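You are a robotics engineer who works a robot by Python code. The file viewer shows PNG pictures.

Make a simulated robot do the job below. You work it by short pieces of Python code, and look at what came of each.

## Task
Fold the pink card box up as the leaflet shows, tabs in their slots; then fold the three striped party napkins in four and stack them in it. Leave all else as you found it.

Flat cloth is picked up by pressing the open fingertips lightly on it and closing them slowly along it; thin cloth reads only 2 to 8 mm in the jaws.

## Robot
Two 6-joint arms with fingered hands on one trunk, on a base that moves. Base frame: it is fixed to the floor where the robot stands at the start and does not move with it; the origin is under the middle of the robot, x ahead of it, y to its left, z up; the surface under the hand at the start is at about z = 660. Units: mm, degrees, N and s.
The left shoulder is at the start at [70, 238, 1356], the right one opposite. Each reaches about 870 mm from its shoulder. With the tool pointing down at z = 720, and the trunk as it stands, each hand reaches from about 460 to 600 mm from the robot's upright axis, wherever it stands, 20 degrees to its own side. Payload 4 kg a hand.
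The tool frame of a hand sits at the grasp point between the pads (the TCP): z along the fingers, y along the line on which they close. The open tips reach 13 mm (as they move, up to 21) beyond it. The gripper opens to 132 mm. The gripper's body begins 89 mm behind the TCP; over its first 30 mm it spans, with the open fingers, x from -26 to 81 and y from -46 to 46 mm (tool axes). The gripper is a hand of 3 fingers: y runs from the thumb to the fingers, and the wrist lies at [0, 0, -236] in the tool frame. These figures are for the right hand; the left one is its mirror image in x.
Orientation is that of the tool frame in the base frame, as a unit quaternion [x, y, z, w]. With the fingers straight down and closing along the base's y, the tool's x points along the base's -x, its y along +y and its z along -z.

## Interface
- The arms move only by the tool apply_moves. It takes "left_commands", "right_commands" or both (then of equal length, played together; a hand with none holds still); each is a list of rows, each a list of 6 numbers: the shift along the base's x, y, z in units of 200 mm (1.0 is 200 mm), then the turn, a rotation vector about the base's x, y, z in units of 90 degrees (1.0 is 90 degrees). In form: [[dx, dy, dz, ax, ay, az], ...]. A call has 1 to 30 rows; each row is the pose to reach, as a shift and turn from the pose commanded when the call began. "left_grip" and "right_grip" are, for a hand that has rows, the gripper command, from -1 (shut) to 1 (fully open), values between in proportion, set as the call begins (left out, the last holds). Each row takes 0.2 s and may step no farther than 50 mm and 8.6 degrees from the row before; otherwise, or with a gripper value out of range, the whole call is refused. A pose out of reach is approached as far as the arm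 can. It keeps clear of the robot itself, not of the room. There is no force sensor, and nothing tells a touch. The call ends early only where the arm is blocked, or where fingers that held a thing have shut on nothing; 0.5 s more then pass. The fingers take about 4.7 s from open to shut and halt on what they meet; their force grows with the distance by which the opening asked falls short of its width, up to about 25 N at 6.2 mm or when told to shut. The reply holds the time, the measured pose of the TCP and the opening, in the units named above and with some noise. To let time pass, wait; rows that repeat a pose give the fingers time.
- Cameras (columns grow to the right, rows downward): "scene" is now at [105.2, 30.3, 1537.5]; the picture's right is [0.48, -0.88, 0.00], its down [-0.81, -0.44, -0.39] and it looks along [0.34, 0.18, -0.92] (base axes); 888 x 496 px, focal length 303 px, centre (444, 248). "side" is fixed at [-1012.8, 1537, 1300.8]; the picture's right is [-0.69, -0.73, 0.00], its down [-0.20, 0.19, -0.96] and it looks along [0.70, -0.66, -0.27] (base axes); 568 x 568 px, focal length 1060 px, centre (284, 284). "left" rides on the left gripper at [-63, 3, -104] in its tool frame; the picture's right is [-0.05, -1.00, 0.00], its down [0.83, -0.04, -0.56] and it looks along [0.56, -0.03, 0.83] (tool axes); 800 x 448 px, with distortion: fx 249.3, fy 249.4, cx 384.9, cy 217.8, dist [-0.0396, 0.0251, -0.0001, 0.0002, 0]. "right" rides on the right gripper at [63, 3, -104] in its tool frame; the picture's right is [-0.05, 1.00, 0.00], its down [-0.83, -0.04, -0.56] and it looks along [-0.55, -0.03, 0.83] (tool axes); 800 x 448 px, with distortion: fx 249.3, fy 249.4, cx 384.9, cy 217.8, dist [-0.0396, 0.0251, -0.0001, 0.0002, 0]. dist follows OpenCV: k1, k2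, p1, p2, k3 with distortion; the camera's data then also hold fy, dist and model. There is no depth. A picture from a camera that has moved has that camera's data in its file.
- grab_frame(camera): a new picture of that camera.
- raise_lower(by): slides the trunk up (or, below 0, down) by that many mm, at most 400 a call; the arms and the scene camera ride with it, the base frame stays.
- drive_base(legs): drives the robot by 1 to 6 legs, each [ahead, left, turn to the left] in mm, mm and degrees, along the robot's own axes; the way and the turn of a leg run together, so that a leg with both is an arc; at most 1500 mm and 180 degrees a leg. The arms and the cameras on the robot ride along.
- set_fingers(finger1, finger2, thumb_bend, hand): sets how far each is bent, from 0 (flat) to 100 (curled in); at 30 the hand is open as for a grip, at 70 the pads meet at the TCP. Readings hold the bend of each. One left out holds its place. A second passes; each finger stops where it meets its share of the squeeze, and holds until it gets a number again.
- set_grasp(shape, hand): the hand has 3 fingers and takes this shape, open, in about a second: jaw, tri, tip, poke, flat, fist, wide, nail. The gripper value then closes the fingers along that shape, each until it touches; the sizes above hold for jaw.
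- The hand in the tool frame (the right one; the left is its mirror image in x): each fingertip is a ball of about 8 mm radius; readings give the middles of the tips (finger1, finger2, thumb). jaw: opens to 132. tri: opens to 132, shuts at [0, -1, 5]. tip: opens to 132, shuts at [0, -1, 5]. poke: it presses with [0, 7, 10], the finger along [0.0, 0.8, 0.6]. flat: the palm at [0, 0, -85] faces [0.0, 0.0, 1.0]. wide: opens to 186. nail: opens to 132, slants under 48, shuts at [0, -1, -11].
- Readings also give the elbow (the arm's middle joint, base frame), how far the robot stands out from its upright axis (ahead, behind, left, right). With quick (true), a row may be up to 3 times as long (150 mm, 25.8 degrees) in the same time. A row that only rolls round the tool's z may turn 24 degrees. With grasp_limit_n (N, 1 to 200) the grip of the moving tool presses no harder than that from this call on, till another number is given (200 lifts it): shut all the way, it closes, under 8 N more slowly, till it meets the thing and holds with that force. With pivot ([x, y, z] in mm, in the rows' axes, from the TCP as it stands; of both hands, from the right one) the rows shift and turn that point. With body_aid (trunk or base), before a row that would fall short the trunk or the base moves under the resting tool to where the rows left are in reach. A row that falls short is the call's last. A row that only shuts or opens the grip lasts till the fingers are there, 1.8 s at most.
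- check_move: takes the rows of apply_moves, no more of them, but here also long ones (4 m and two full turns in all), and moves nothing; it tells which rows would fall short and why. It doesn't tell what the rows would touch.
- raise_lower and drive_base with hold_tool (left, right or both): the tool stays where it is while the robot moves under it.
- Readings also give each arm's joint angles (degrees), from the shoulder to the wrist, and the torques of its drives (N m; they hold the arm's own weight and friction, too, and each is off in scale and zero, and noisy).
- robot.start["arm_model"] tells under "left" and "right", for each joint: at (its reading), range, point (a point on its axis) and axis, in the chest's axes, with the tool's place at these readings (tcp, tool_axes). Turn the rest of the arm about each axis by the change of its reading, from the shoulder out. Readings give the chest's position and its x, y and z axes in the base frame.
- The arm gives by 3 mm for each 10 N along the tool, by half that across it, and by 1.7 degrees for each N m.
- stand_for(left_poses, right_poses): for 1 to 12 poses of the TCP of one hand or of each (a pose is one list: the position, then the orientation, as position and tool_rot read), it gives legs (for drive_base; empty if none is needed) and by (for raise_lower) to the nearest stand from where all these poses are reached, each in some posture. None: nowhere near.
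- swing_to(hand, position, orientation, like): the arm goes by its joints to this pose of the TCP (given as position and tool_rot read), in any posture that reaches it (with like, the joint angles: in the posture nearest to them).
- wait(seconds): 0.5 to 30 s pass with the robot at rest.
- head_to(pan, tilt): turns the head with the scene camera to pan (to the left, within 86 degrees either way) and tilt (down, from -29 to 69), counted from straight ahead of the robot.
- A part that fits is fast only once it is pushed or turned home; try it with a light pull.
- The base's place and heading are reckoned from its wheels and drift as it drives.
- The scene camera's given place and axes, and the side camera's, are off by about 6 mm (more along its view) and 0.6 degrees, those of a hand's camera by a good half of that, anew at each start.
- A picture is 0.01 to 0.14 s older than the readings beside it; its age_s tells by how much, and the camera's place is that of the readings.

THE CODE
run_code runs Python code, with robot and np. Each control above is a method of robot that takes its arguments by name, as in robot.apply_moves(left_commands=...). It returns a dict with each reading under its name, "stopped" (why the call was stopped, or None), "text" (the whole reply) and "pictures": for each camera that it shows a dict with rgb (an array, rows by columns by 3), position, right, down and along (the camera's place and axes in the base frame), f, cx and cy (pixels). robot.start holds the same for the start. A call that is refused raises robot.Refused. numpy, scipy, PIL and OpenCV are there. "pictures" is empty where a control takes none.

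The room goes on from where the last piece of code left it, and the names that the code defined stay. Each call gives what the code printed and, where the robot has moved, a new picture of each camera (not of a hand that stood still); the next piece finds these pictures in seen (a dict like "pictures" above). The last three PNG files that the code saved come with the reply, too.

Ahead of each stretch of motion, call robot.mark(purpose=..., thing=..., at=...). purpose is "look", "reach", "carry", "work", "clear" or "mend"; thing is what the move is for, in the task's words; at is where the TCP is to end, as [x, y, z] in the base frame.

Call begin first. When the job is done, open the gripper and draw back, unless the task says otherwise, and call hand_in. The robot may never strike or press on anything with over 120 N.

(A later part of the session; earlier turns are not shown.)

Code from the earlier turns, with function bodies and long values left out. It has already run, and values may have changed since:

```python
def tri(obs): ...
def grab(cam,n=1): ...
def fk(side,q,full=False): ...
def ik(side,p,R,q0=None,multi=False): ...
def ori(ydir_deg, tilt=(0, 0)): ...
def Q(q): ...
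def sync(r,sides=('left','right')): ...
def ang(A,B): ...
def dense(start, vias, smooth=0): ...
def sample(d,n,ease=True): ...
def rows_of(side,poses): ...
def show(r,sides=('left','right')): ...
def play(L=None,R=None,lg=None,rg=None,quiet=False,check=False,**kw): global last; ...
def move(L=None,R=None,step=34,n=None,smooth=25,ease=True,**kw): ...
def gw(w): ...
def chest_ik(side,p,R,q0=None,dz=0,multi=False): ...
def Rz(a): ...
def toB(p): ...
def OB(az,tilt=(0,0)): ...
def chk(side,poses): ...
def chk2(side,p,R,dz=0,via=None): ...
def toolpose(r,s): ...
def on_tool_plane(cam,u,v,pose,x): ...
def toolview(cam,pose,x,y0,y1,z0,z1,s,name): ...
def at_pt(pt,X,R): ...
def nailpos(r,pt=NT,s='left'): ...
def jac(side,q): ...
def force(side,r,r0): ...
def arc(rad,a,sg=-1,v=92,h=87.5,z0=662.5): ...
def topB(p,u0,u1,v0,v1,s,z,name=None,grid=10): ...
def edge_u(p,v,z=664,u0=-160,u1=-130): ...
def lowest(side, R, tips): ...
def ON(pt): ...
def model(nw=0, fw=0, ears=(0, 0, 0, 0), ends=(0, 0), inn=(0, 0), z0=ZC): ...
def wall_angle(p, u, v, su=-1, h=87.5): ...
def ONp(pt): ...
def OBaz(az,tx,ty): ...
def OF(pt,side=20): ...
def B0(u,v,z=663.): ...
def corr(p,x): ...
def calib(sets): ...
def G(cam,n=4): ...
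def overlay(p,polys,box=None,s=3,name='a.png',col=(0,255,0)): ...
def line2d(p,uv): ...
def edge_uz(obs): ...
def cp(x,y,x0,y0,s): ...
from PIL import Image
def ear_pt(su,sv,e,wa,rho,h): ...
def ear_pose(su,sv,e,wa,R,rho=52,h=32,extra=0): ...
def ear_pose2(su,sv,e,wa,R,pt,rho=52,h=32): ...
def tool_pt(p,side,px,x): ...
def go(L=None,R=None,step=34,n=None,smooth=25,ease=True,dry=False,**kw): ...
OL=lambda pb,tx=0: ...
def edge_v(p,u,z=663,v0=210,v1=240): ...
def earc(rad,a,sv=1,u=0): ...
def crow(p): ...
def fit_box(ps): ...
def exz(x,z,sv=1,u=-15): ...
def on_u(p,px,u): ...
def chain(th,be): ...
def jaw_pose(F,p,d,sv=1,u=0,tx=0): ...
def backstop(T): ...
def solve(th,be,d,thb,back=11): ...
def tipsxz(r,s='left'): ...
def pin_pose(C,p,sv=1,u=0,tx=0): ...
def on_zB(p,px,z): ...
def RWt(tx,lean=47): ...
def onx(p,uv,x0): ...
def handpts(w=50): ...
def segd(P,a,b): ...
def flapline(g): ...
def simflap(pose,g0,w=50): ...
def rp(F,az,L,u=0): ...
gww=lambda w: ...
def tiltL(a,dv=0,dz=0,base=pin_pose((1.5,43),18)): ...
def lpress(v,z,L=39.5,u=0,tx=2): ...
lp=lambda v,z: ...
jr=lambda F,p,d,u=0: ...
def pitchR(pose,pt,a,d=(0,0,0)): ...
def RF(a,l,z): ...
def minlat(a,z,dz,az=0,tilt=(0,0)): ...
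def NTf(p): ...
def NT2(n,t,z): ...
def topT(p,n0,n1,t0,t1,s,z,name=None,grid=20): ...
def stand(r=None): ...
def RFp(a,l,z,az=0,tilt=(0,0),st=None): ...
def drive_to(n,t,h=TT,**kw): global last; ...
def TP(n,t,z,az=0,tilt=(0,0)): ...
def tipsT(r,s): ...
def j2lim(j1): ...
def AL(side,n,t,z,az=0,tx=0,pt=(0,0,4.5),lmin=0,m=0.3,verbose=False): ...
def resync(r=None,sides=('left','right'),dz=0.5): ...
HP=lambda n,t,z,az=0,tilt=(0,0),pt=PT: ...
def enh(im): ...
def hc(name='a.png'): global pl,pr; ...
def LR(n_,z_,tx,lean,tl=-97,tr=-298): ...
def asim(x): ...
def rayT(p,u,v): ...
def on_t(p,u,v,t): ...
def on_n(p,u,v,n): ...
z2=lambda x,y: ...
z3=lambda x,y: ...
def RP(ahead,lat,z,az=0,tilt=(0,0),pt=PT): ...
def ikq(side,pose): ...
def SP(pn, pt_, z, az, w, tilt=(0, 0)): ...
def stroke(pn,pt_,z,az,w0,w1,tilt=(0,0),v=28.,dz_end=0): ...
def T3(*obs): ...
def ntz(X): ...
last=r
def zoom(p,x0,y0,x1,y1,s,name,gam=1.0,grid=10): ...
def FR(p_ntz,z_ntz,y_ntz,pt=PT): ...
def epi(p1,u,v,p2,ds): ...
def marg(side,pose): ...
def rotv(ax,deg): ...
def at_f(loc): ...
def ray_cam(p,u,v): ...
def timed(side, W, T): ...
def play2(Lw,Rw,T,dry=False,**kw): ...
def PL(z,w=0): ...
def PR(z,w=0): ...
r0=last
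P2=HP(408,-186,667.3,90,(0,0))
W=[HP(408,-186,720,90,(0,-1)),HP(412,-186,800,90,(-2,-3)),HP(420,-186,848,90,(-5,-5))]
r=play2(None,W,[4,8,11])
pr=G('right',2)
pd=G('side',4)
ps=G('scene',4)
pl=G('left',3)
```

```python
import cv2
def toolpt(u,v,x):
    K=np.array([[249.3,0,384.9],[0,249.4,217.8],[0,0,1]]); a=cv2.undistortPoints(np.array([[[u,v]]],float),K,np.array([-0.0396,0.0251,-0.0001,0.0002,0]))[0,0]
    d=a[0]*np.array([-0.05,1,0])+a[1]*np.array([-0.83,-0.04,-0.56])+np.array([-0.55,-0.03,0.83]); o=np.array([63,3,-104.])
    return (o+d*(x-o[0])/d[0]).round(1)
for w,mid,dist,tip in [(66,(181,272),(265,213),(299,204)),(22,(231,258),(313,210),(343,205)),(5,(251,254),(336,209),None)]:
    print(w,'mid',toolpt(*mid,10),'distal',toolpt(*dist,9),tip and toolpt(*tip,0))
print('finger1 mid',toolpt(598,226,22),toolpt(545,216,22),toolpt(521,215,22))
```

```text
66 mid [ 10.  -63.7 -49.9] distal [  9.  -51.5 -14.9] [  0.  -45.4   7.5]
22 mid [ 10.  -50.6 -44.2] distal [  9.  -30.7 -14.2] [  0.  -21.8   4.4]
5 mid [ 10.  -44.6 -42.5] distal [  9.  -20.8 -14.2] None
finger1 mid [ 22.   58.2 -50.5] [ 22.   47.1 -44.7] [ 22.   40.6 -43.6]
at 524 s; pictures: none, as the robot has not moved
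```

```python
def thumb_chain(w):
    W=[5,22,66]; f=lambda a:np.interp(w,W,a)
    return np.array([[0,f([-8,-18,-42]),f([3,3,5])],[0,f([-21,-31,-51.5]),-14.5],[0,f([-45,-51,-64]),f([-43,-44,-50])],[0,-32,-90]])
def wall_clear(pose,w,tw,zw=722,dz=3.5):
    P,R=pose; C=np.array([ntz(P+R@c) for c in thumb_chain(w)]); C[:,2]+=dz
    S=np.vstack([np.linspace(C[i],C[i+1],20) for i in range(3)])
    d=np.where(S[:,2]<=zw,S[:,1]-tw,np.hypot(np.maximum(S[:,1]-tw,0),S[:,2]-zw))
    return round(float(d.min()-9.5),1)
robot.mark(purpose='carry',thing='purple striped napkin to the box',at=NT2(436,205,852).round().tolist())
r=drive_to(-141,361); resync()
ps=G('scene',4); pr=G('right',3); pd=G('side',4)
print(tipsT(r,'right'))
Image.fromarray(np.hstack([topT(ps,310,540,30,280,3,722,None,20),topT(pr,310,540,30,280,3,722,None,20)])).save('b.png')
zoom(pd,180,190,360,370,6,'a.png');
```

```text
leg [16.4, 391.0, -0.2] now [-139.8  373.2] 8.5 None
left [357.8, 581.5, 799.1] err [ 1.7 -1.8 -0.4] 0.6deg w 61.8 q [31.8, -9.6, 0.0, 71.3, -5.4, -102.4, 4.3] tq [17.04, -2.17, 0.39, 4.19, 0.11, -0.08, -0.04] tips [[-12.5, 39.7, 5.2], [12.4, 38.2, 5.8], [-0.1, -39.9, 3.9]]
right [401.0, 275.7, 856.3] err [ 1.  -1.6  3.8] 1.0deg w 5.1 q [31.2, -8.6, 0.0, 83.0, -2.7, -109.8, -86.6] tq [12.63, -2.36, 0.07, 6.29, -0.05, -0.01, -0.05] tips [[11.4, 8.1, 3.2], [-12.5, 9.1, 3.8], [0.4, -6.5, 2.3]]
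chest [-191.6, 350.4, 1245.6] t 526.9
[[425.9, 222.6, 853.0], [449.8, 223.4, 854.2], [436.7, 207.9, 853.4]]
at 528 s; pictures: scene, right, left, side, b.png, a.png
```

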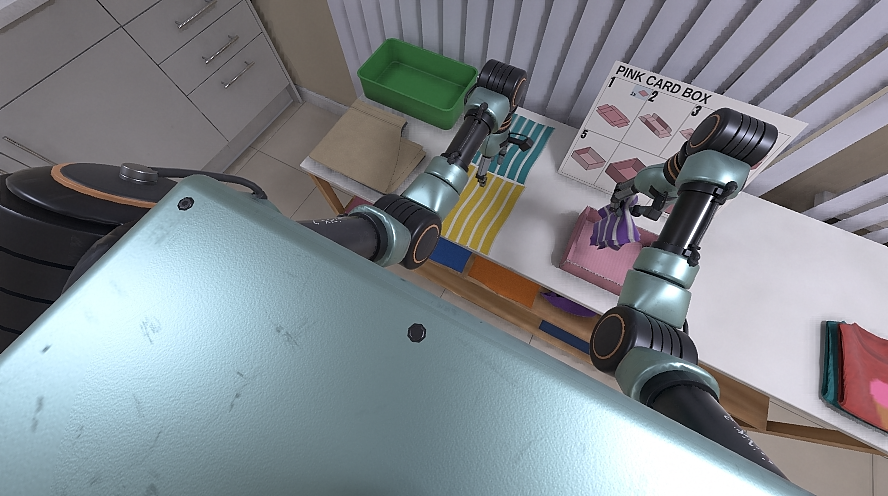

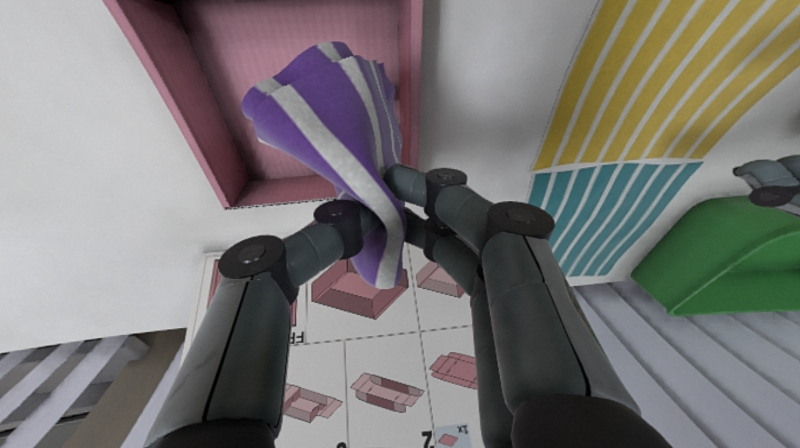

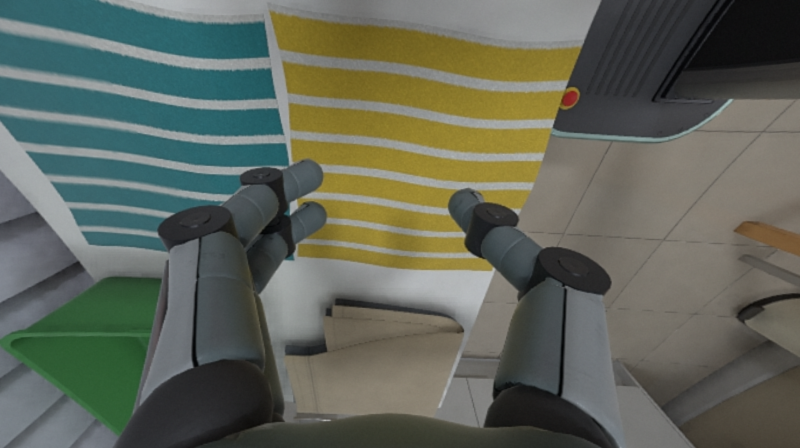

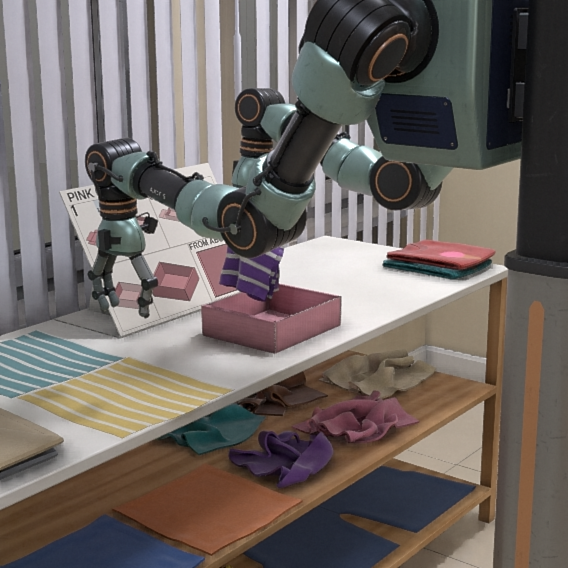

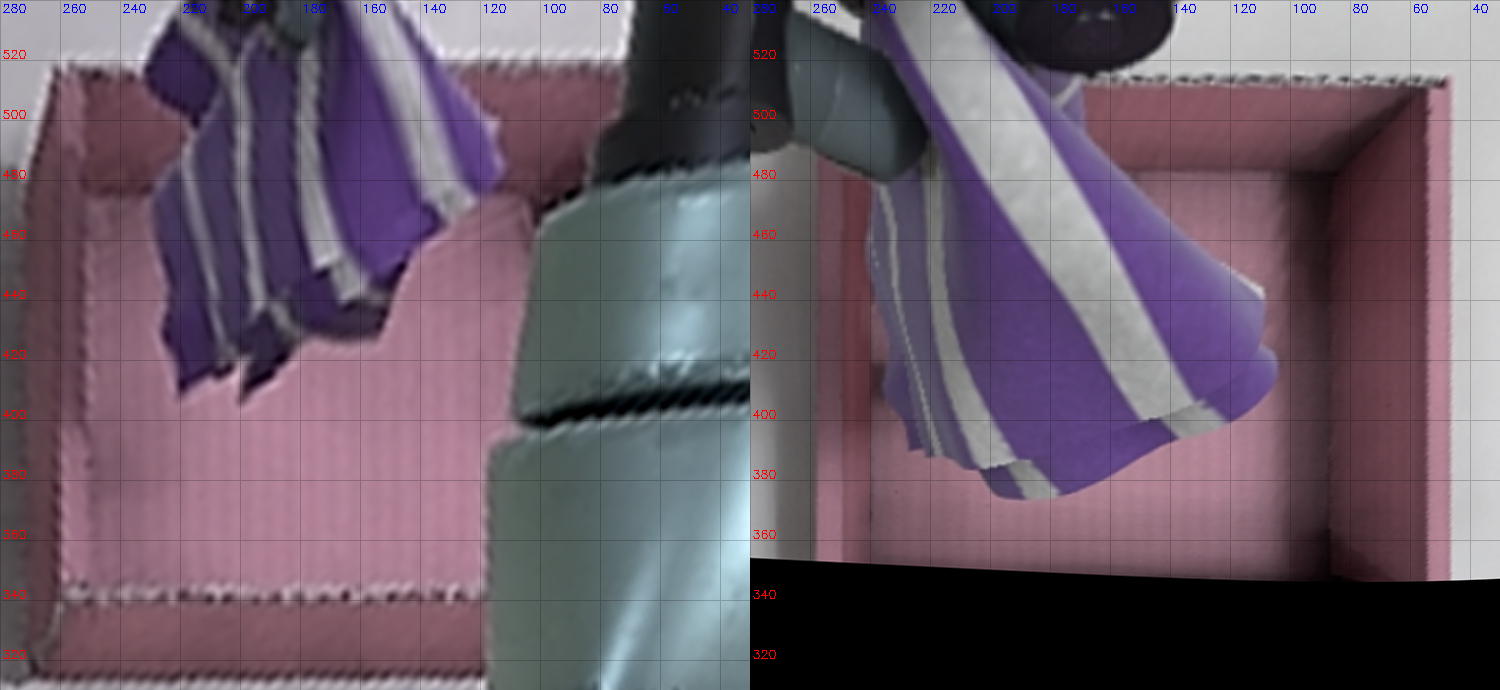

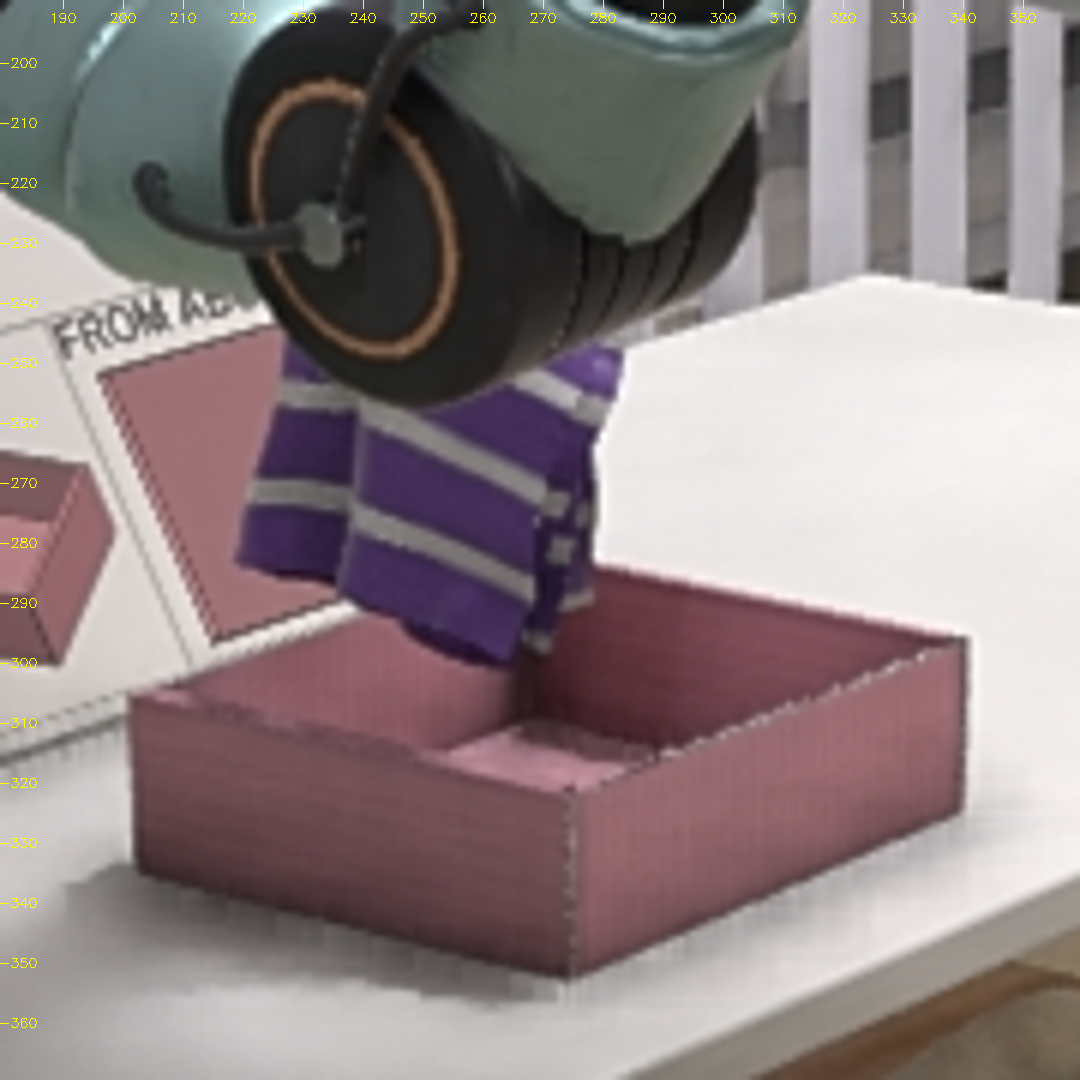

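```python
way=[(436,208,812,(-1,-8)),(437,204,772,(3,-14)),(437,181,735,(3,-18)),(437,155,703,(3,-20)),(437,135,681,(3,-19))]
W=[HP(n,t,z,90,tl) for n,t,z,tl in way]
for w in W: print(marg('right',w),wall_clear(w,5,54))
for t,z,l,w in [(128,684,-12,20),(122,690,-5,36),(115,700,0,44),(110,725,0,50)]:
    p=HP(437,t,z,90,(2,l)); print(t,z,l,marg('right',p),wall_clear(p,w,54))
T=[3,5,8,11,14]
play2(None,W,T,dry=True)
robot.mark(purpose='carry',thing='purple striped napkin into the box',at=W[-1][0].round().tolist())
r=play2(None,W,T); print(tipsT(r,'right'))
ps=G('scene',4); pr=G('right',3); pd=G('side',4)
zoom(pr,100,0,700,330,2,'a.png',grid=0); zoom(ps,540,190,700,320,7,'b.png');
```

```text
(0.0, 7.0, [32.0, -5.0, 0.0, 75.0, 3.0, -105.0, -86.0]) 159.1
(0.0, 11.9, [34.0, -1.0, 0.0, 63.0, 13.0, -100.0, -87.0]) 120.3
(0.0, 16.4, [35.0, 3.0, 0.0, 55.0, 20.0, -93.0, -92.0]) 74.8
(0.0, 20.5, [37.0, 6.0, 0.0, 44.0, 25.0, -86.0, -97.0]) 35.2
(0.0, 22.7, [40.0, 7.0, 0.0, 34.0, 25.0, -80.0, -101.0]) 13.0
128 684 -12 (0.0, 19.7, [36.0, 6.0, 0.0, 43.0, 17.0, -83.0, -96.0]) 5.4
122 690 -5 (0.0, 17.1, [35.0, 3.0, 0.0, 47.0, 8.0, -85.0, -93.0]) 7.2
115 700 0 (0.0, 15.4, [34.0, 2.0, 0.0, 51.0, 2.0, -87.0, -91.0]) 8.4
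110 725 0 (0.0, 15.7, [33.0, 3.0, 0.0, 57.0, 2.0, -92.0, -92.0]) 13.5
in reach
right [413.3, 195.0, 688.6] err [ 0.3 -1.   3.4] 1.0deg w 5.1 q [40.5, 7.6, 0.0, 34.2, 24.7, -81.8, -100.4] tq [13.8, 1.63, -0.17, 5.78, 0.19, -0.19, -0.02] tips [[11.4, 8.1, 3.2], [-12.3, 8.1, 4.1], [0.4, -6.5, 2.3]]
chest [-191.4, 349.2, 1245.6] t 531.6
[[425.9, 141.1, 689.0], [449.5, 141.6, 686.5], [436.7, 127.1, 684.3]]
at 532 s; pictures: scene, right, side, a.png, b.png
```

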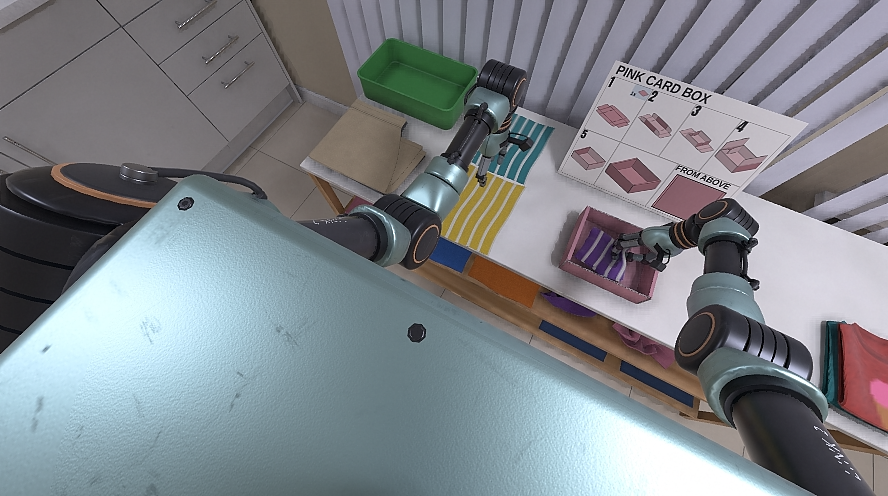

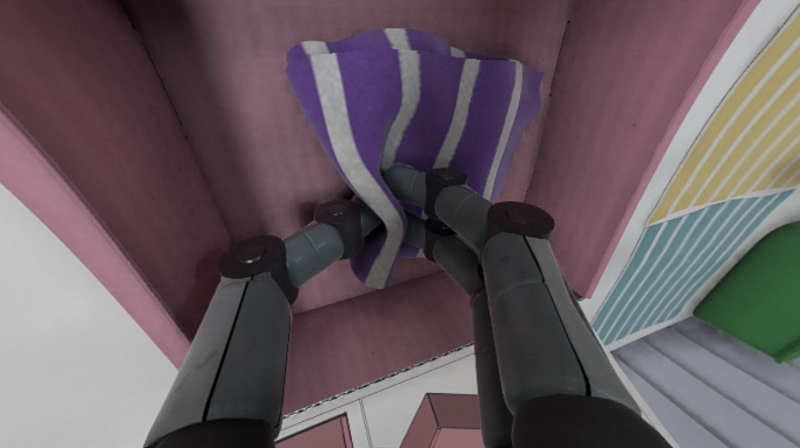

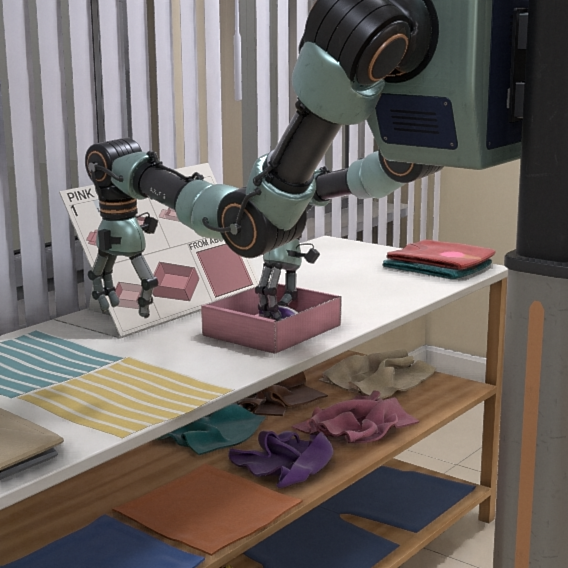

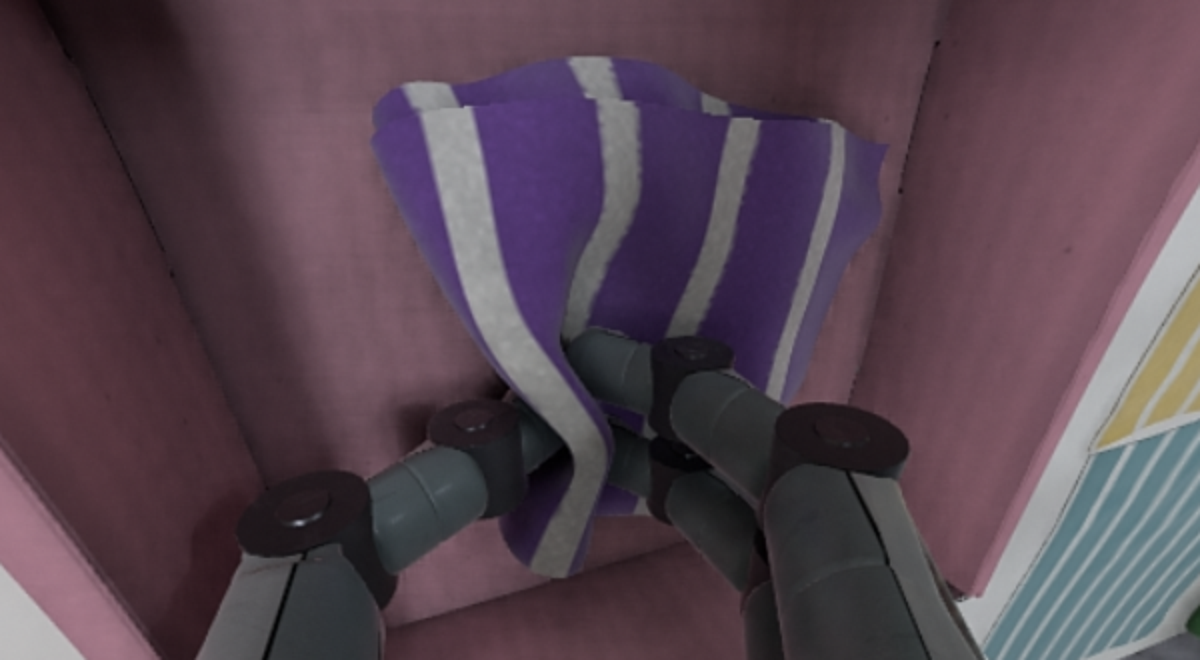

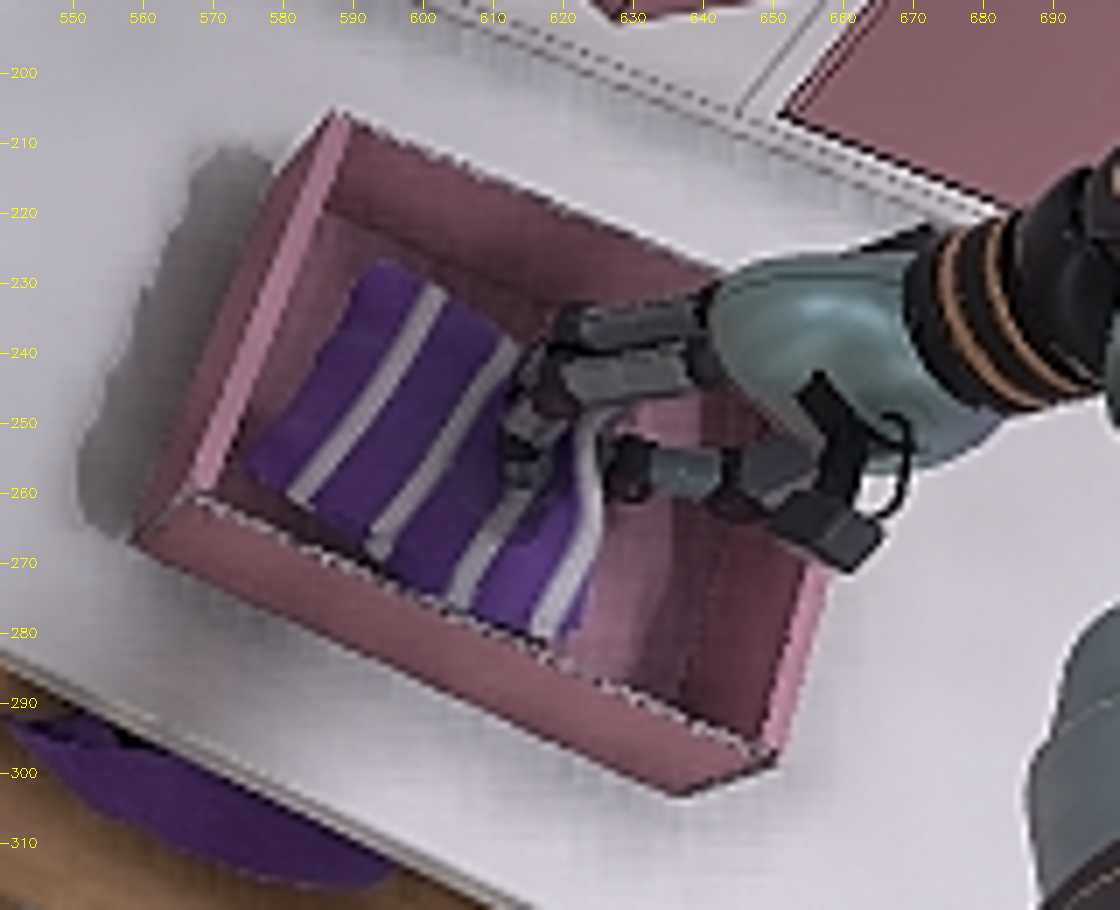

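```python
way=[(127,683,-11,20),(118,688,-1,38),(109,699,5,44),(106,728,3,44),(120,775,0,44)]
W=[HP(437,t,z,90,(2,l)) for t,z,l,w in way]
for p,wy in zip(W,way): print(marg('right',p),wall_clear(p,wy[3],54))
T=[3,6,8,11,14]
play2(None,W,T,dry=True)
robot.mark(purpose='clear',thing='purple striped napkin',at=W[-1][0].round().tolist())
r=play2(None,W,T,rg=gww(46)); print(tipsT(r,'right'))
ps=G('scene',4); pr=G('right',3); pd=G('side',4)
zoom(pr,100,0,700,330,2,'a.png',grid=0); zoom(ps,540,190,700,320,7,'b.png');
Image.fromarray(np.hstack([topT(ps,310,540,30,280,3,668,None,20),topT(pr,310,540,30,280,3,668,None,20)])).save('c.png')
```

```text
(0.0, 19.3, [36.0, 5.0, 0.0, 43.0, 15.0, -83.0, -96.0]) 5.1
(0.0, 15.6, [35.0, 2.0, 0.0, 47.0, 3.0, -84.0, -92.0]) 6.4
(0.0, 13.7, [34.0, 0.0, 0.0, 50.0, -5.0, -87.0, -90.0]) 6.1
(0.0, 14.6, [33.0, 2.0, 0.0, 57.0, -2.0, -93.0, -91.0]) 15.5
(0.0, 14.6, [33.0, 2.0, 0.0, 66.0, 1.0, -101.0, -91.0]) 57.9
in reach
right [414.7, 181.6, 783.2] err [-0.2 -1.   3.7] 1.0deg w 47.0 q [33.8, 1.8, 0.0, 66.1, 1.3, -102.8, -90.8] tq [13.59, -0.05, 0.02, 5.82, -0.04, -0.07, 0.0] tips [[12.2, 31.1, 4.5], [-11.7, 31.0, 5.0], [-0.1, -33.3, 4.2]]
chest [-191.6, 349.6, 1245.6] t 534.7
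[[424.4, 150.2, 779.2], [448.3, 150.0, 777.5], [436.6, 85.8, 779.1]]
at 535 s; pictures: scene, right, side, a.png, b.png, c.png
```

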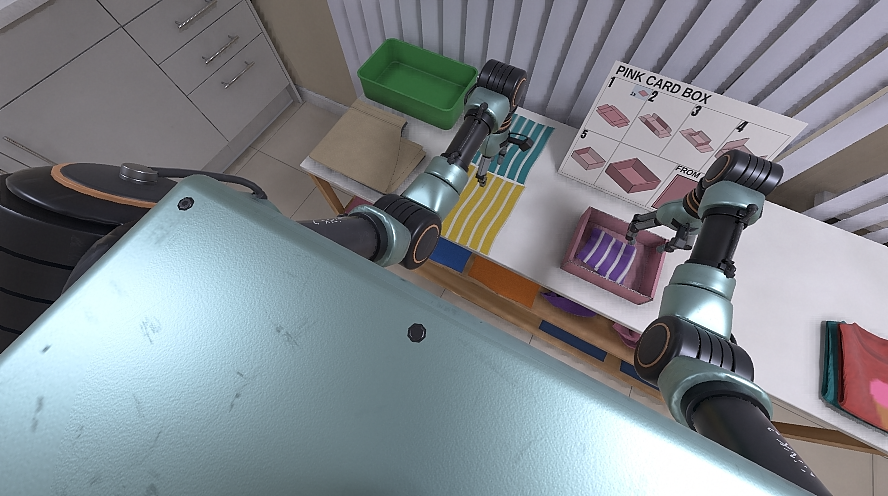

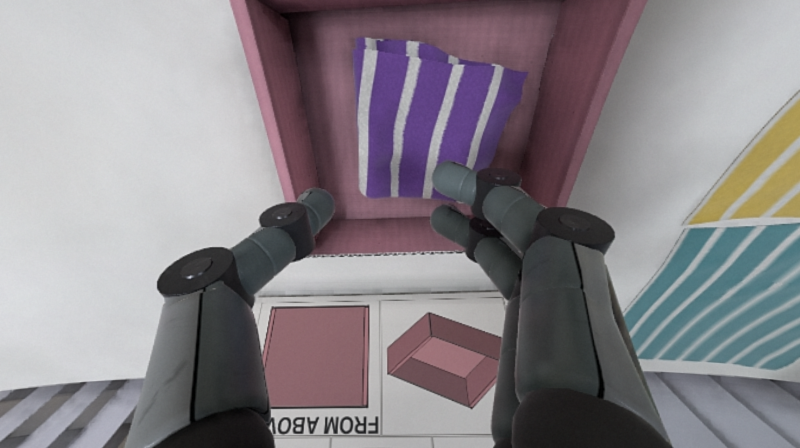

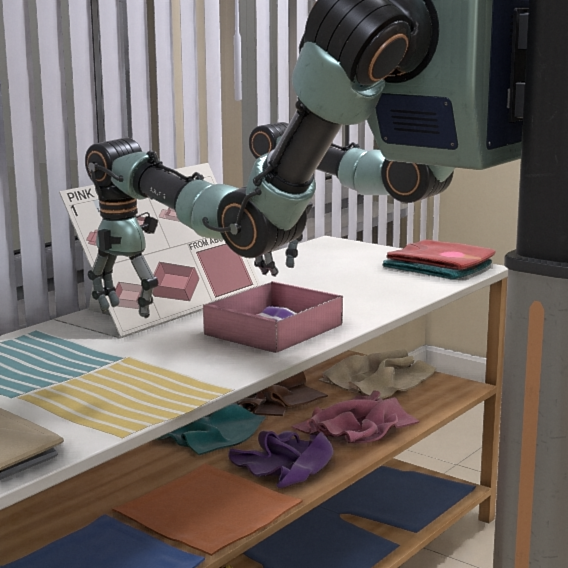

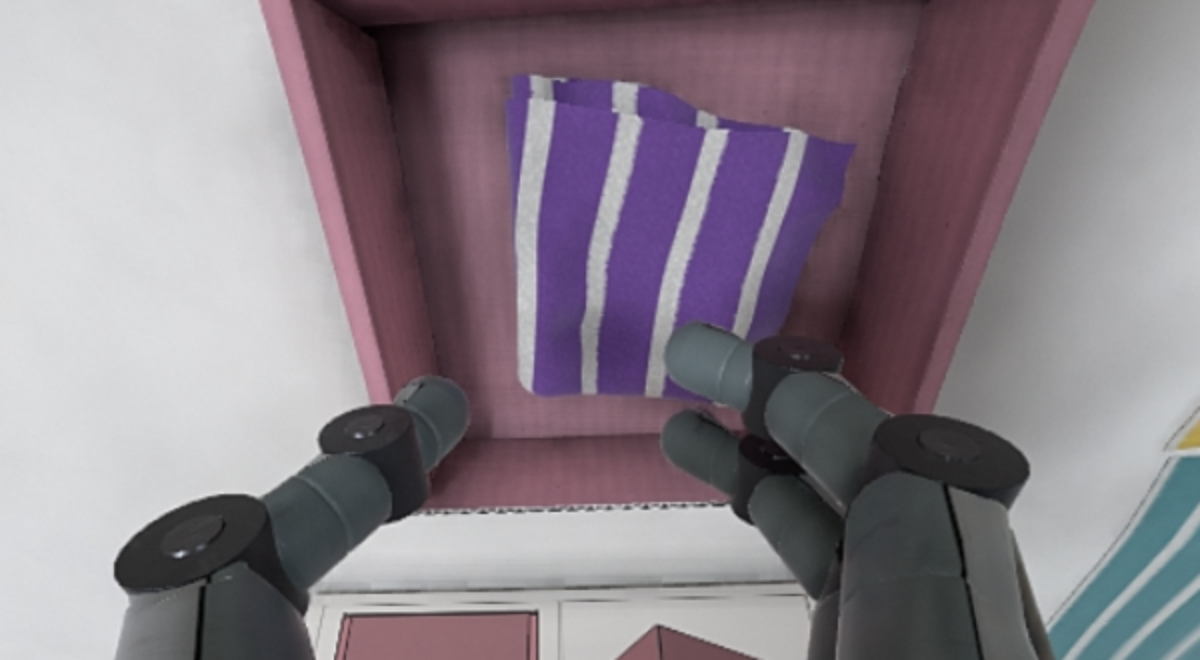

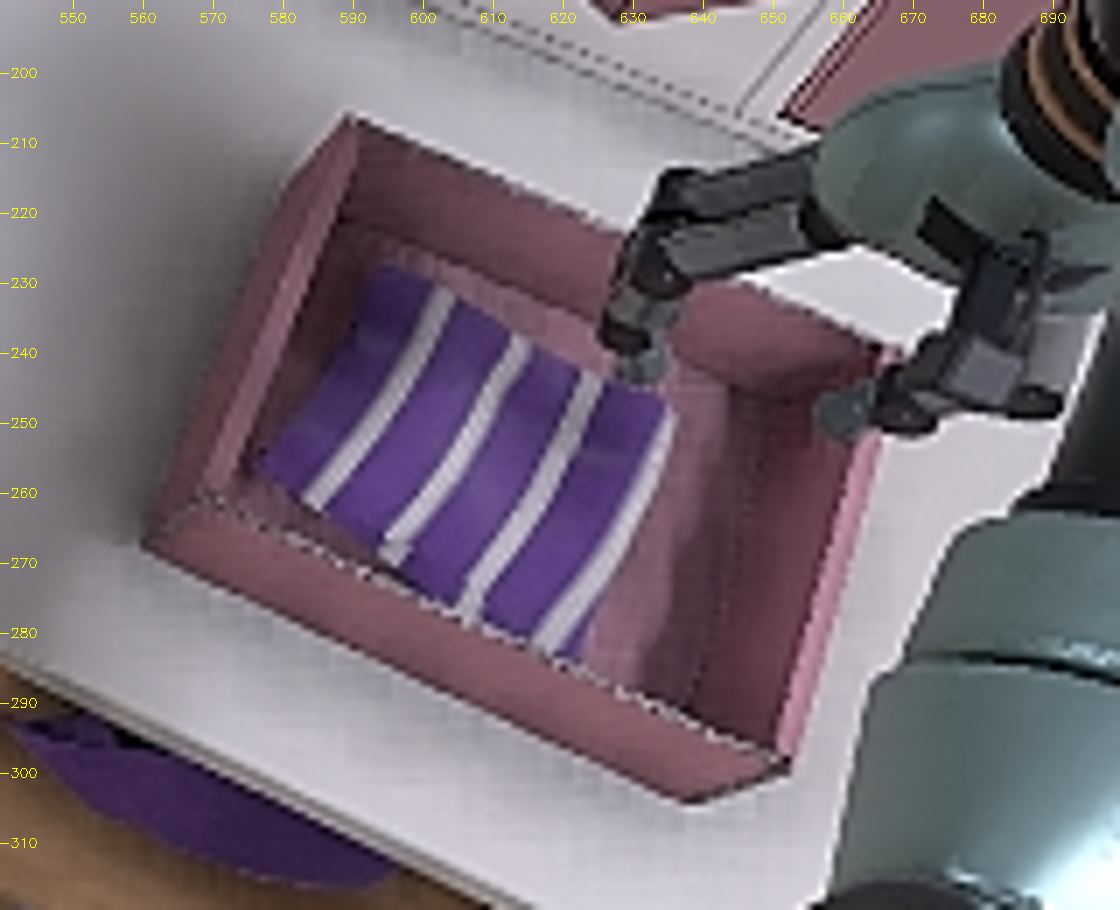

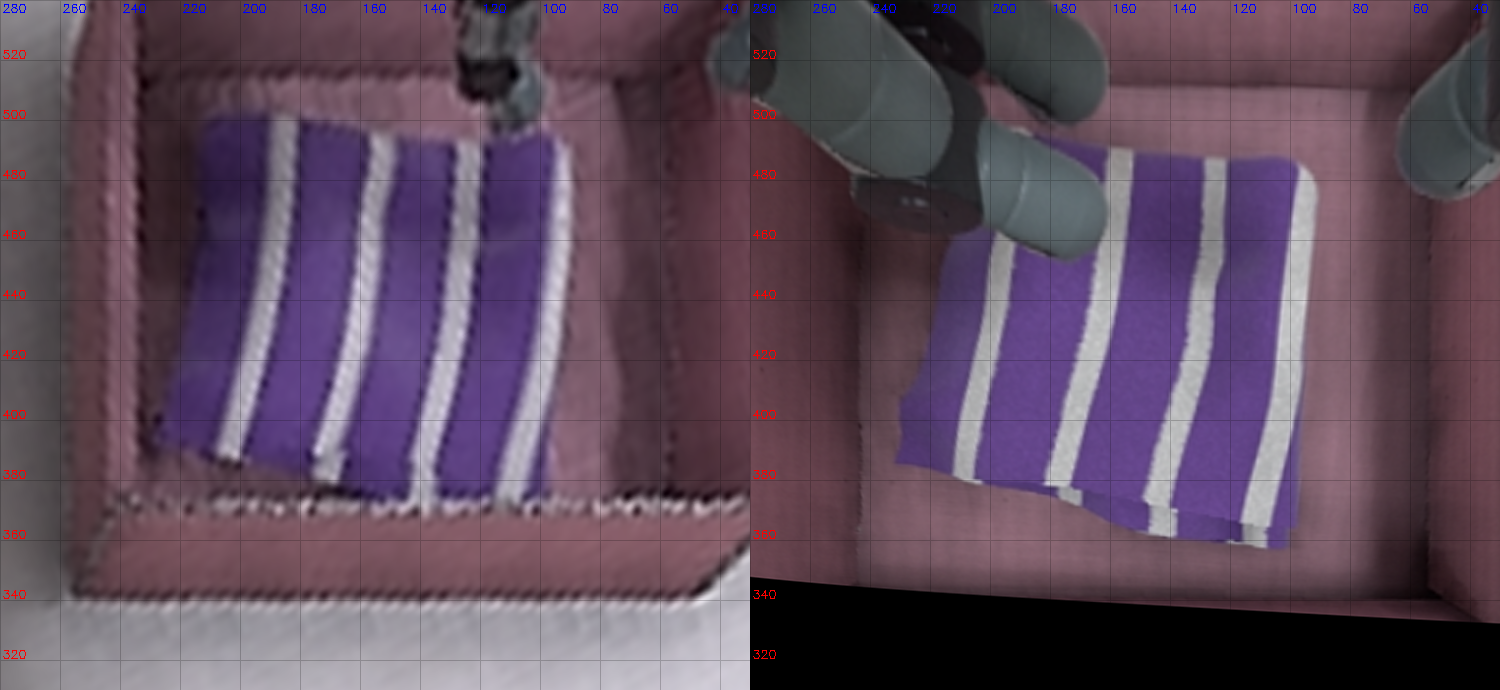

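```python
zoom(pd,235,275,325,335,12,'a.png'); 
zoom(pr,340,20,540,210,6,'b.png',grid=20); zoom(ps,570,220,645,290,14,'c.png');
```

```text
at 535 s; pictures: a.png, b.png, c.png
```

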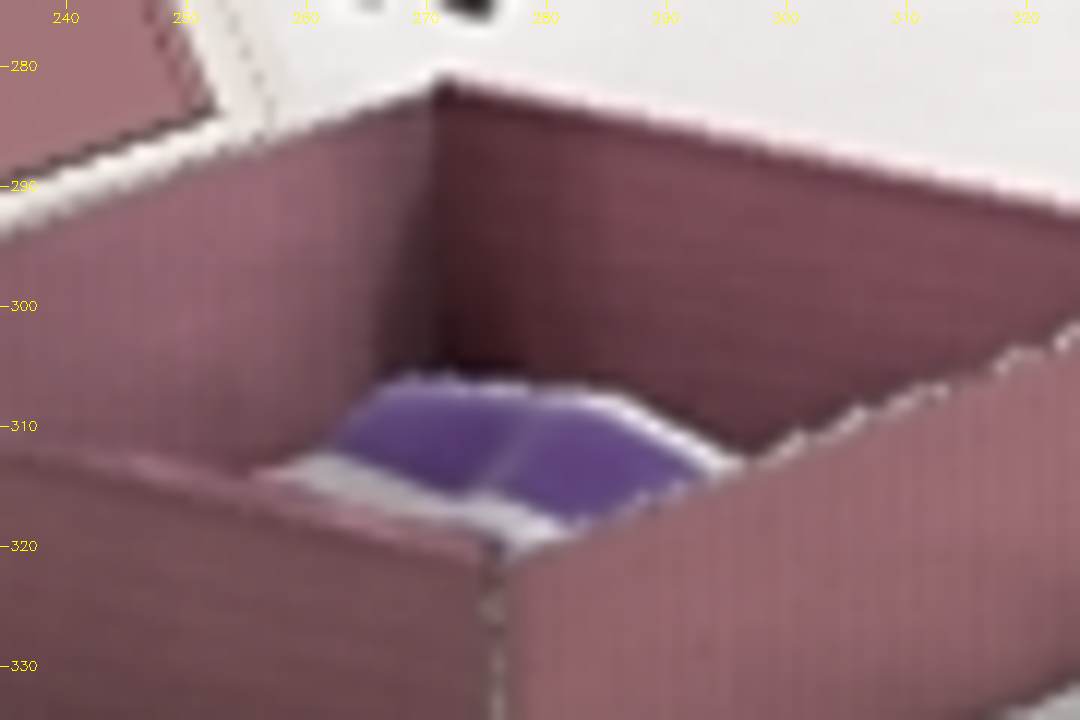

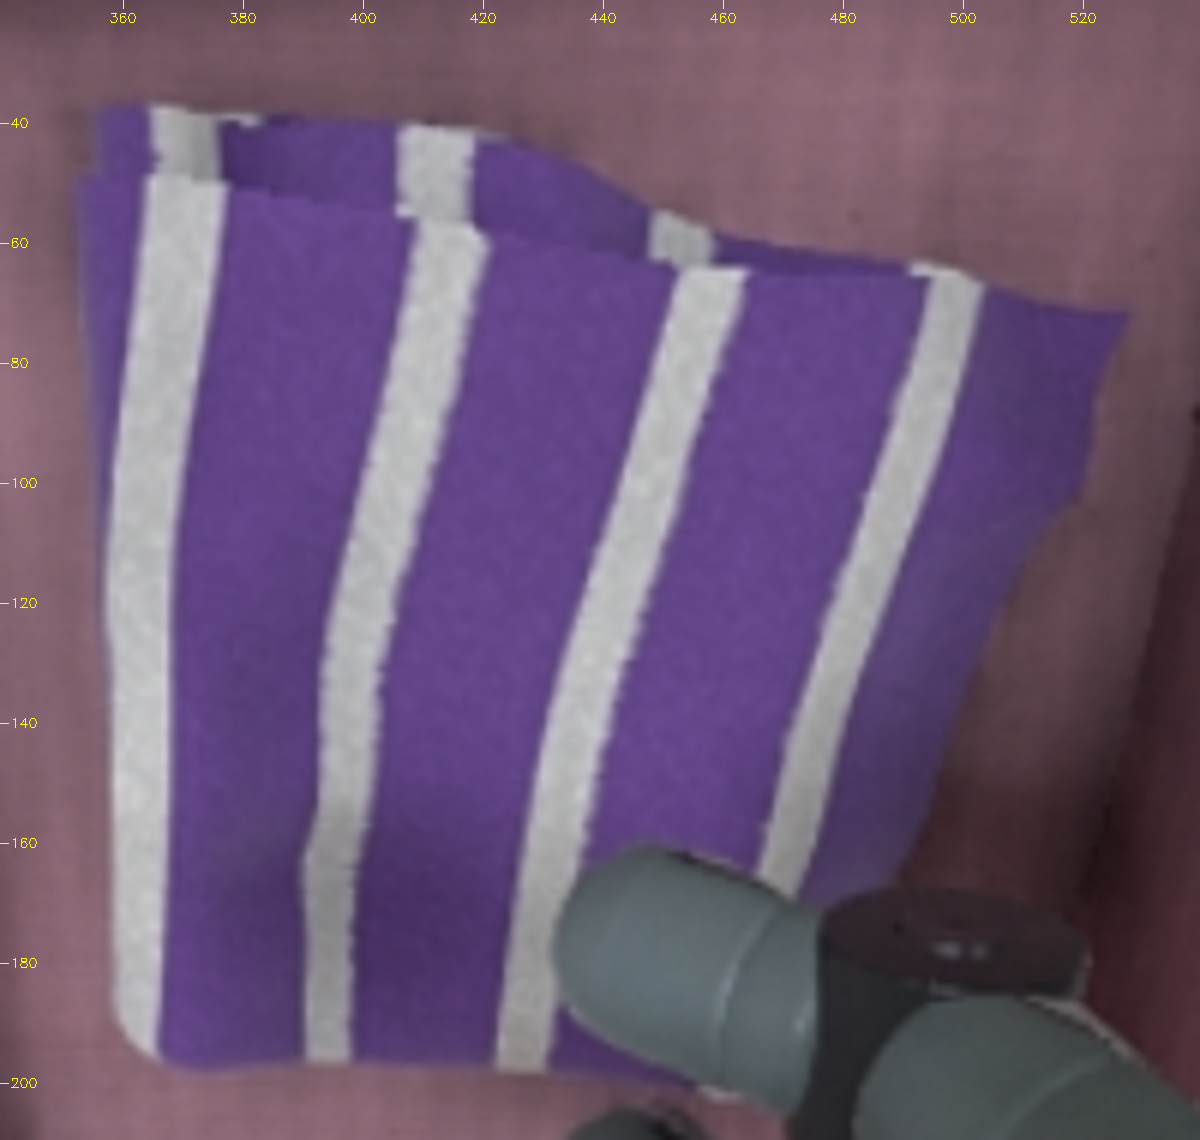

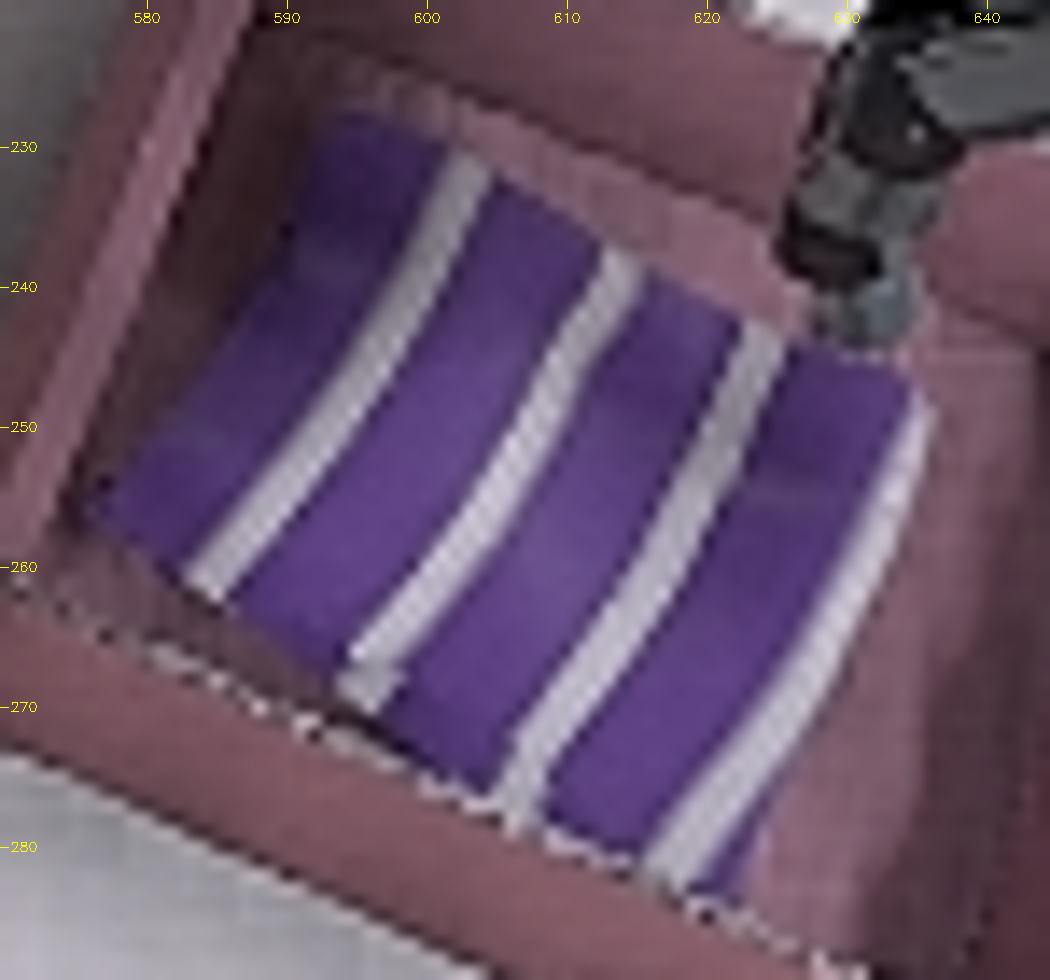

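```python
pts={'corner':((pr,528,71.5),(ps,575.5,256.3)),'s1 near':((pr,499,66),(ps,584.3,261.6)),'s2 near':((pr,458,64),(ps,596,267)),'s2 far':((pr,426.5,197.5),(ps,614.3,237.5)),'s3 far':((pr,394,196.5),(ps,624.2,243)),'s4 far':((pr,363,193),(ps,635.3,247.5))}
for k,o in pts.items():
    X,e=T3(*o); print(k,ntz(X),np.round(e,1).tolist())
print('side ridge',on_t(pd,286,307.5,103),on_t(pd,269,306,103),on_t(pd,296,313,105),on_t(pd,262,313,130),on_t(pd,275,316,130))
```

```text
corner [386.7 229.7 675. ] [[1.2, 1.9], [0.1, 0.6]]
s1 near [381.6 205.5 678.9] [[0.9, 1.2], [0.1, 0.4]]
s2 near [379.1 174.8 683.1] [[1.4, 1.5], [0.2, 0.5]]
s2 far [486.5 155.8 678.9] [[0.7, 1.8], [-0.1, 0.7]]
s3 far [486.3 125.6 674.1] [[1.0, 1.8], [0.0, 0.7]]
s4 far [476.4  99.6 687.6] [[3.0, 3.4], [0.4, 1.5]]
side ridge [435.7 103.  692. ] [478.3 103.  687.3] [409.6 105.  686.1] [474.5 130.  680.2] [442.  130.  680.2]
at 535 s; pictures: none, as the robot has not moved
```

```python
r0=last
W=[HP(438,116,768,45,(0,0)),HP(438,114,735,0,(0,0)),HP(438,114,695,0,(0,0)),HP(438,114,671.5,0,(0,0))]
print([marg('right',w) for w in W])
T=[4,8,11,14]
play2(None,W,T,dry=True)
robot.mark(purpose='work',thing='purple striped napkin: press the fold flat',at=W[-1][0].round().tolist())
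r=play2(None,W,T,rg=gww(42)); print(tipsT(r,'right'),force('right',r,r0))
ps=G('scene',4); pr=G('right',3); pd=G('side',4)
zoom(pr,100,0,700,330,2,'a.png',grid=0); zoom(ps,540,190,700,320,7,'b.png');
```

```text
[(0.0, 14.5, [32.0, 2.0, 0.0, 68.0, 2.0, -99.0, -46.0]), (0.0, 14.6, [32.0, 2.0, 0.0, 62.0, 2.0, -93.0, -1.0]), (0.0, 14.8, [33.0, 2.0, 0.0, 53.0, 2.0, -85.0, -1.0]), (0.0, 15.3, [34.0, 2.0, 0.0, 46.0, 2.0, -80.0, -2.0])]
in reach
Traceback (most recent call last):
  File "code254", line 7, in <module>
    r=play2(None,W,T,rg=gww(42)); print(tipsT(r,'right'),force('right',r,r0))
  File "code228", line 20, in play2
    return play(SL,SR,**kw)
  File "code9", line 49, in play
    r=robot.apply_moves(**a,**kw); last=r
Refused: row 3 steps farther than a row can; nothing moved
at 535 s; pictures: scene, side
```

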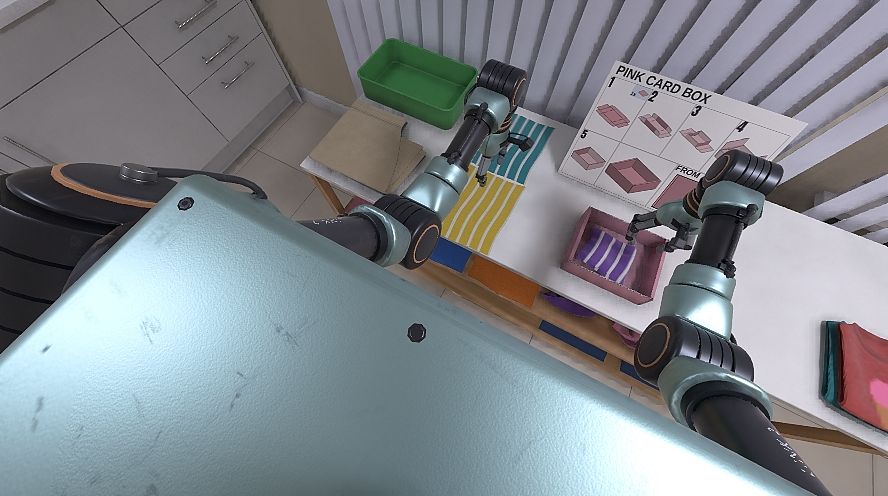

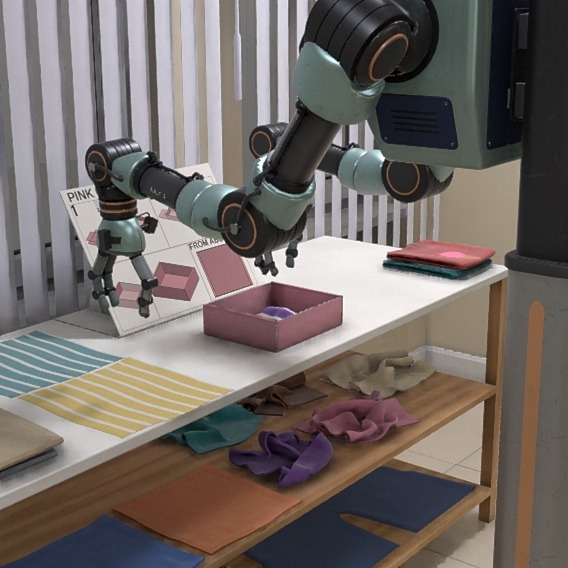

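```python
W=[HP(438,117,752,45,(0,0)),HP(438,114,708,0,(0,0)),HP(438,114,671.5,0,(0,0))]
T=[6,12,16]
r=play2(None,W,T,rg=gww(42)); print(tipsT(r,'right'),force('right',r,r0))
ps=G('scene',4); pr=G('right',3); pd=G('side',4)
zoom(pr,100,0,700,330,2,'a.png',grid=0); zoom(ps,540,190,700,320,7,'b.png');
```

```text
right [416.9, 176.2, 680.4] err [ 0.3 -0.6  4.4] 0.9deg w 41.9 q [33.2, 2.6, 0.0, 48.4, 3.2, -81.3, -1.7] tq [11.97, 0.98, 0.15, 4.97, 0.07, 0.02, -0.08] tips [[11.9, 28.7, 5.5], [-12.4, 28.9, 5.9], [0.4, -30.3, 4.6]]
chest [-192.0, 349.5, 1245.7] t 538.4
[[466.9, 125.2, 675.2], [467.0, 101.0, 674.4], [407.9, 114.0, 675.7]] [-0.3  1.3  3.3]
at 538 s; pictures: scene, right, side, a.png, b.png
```

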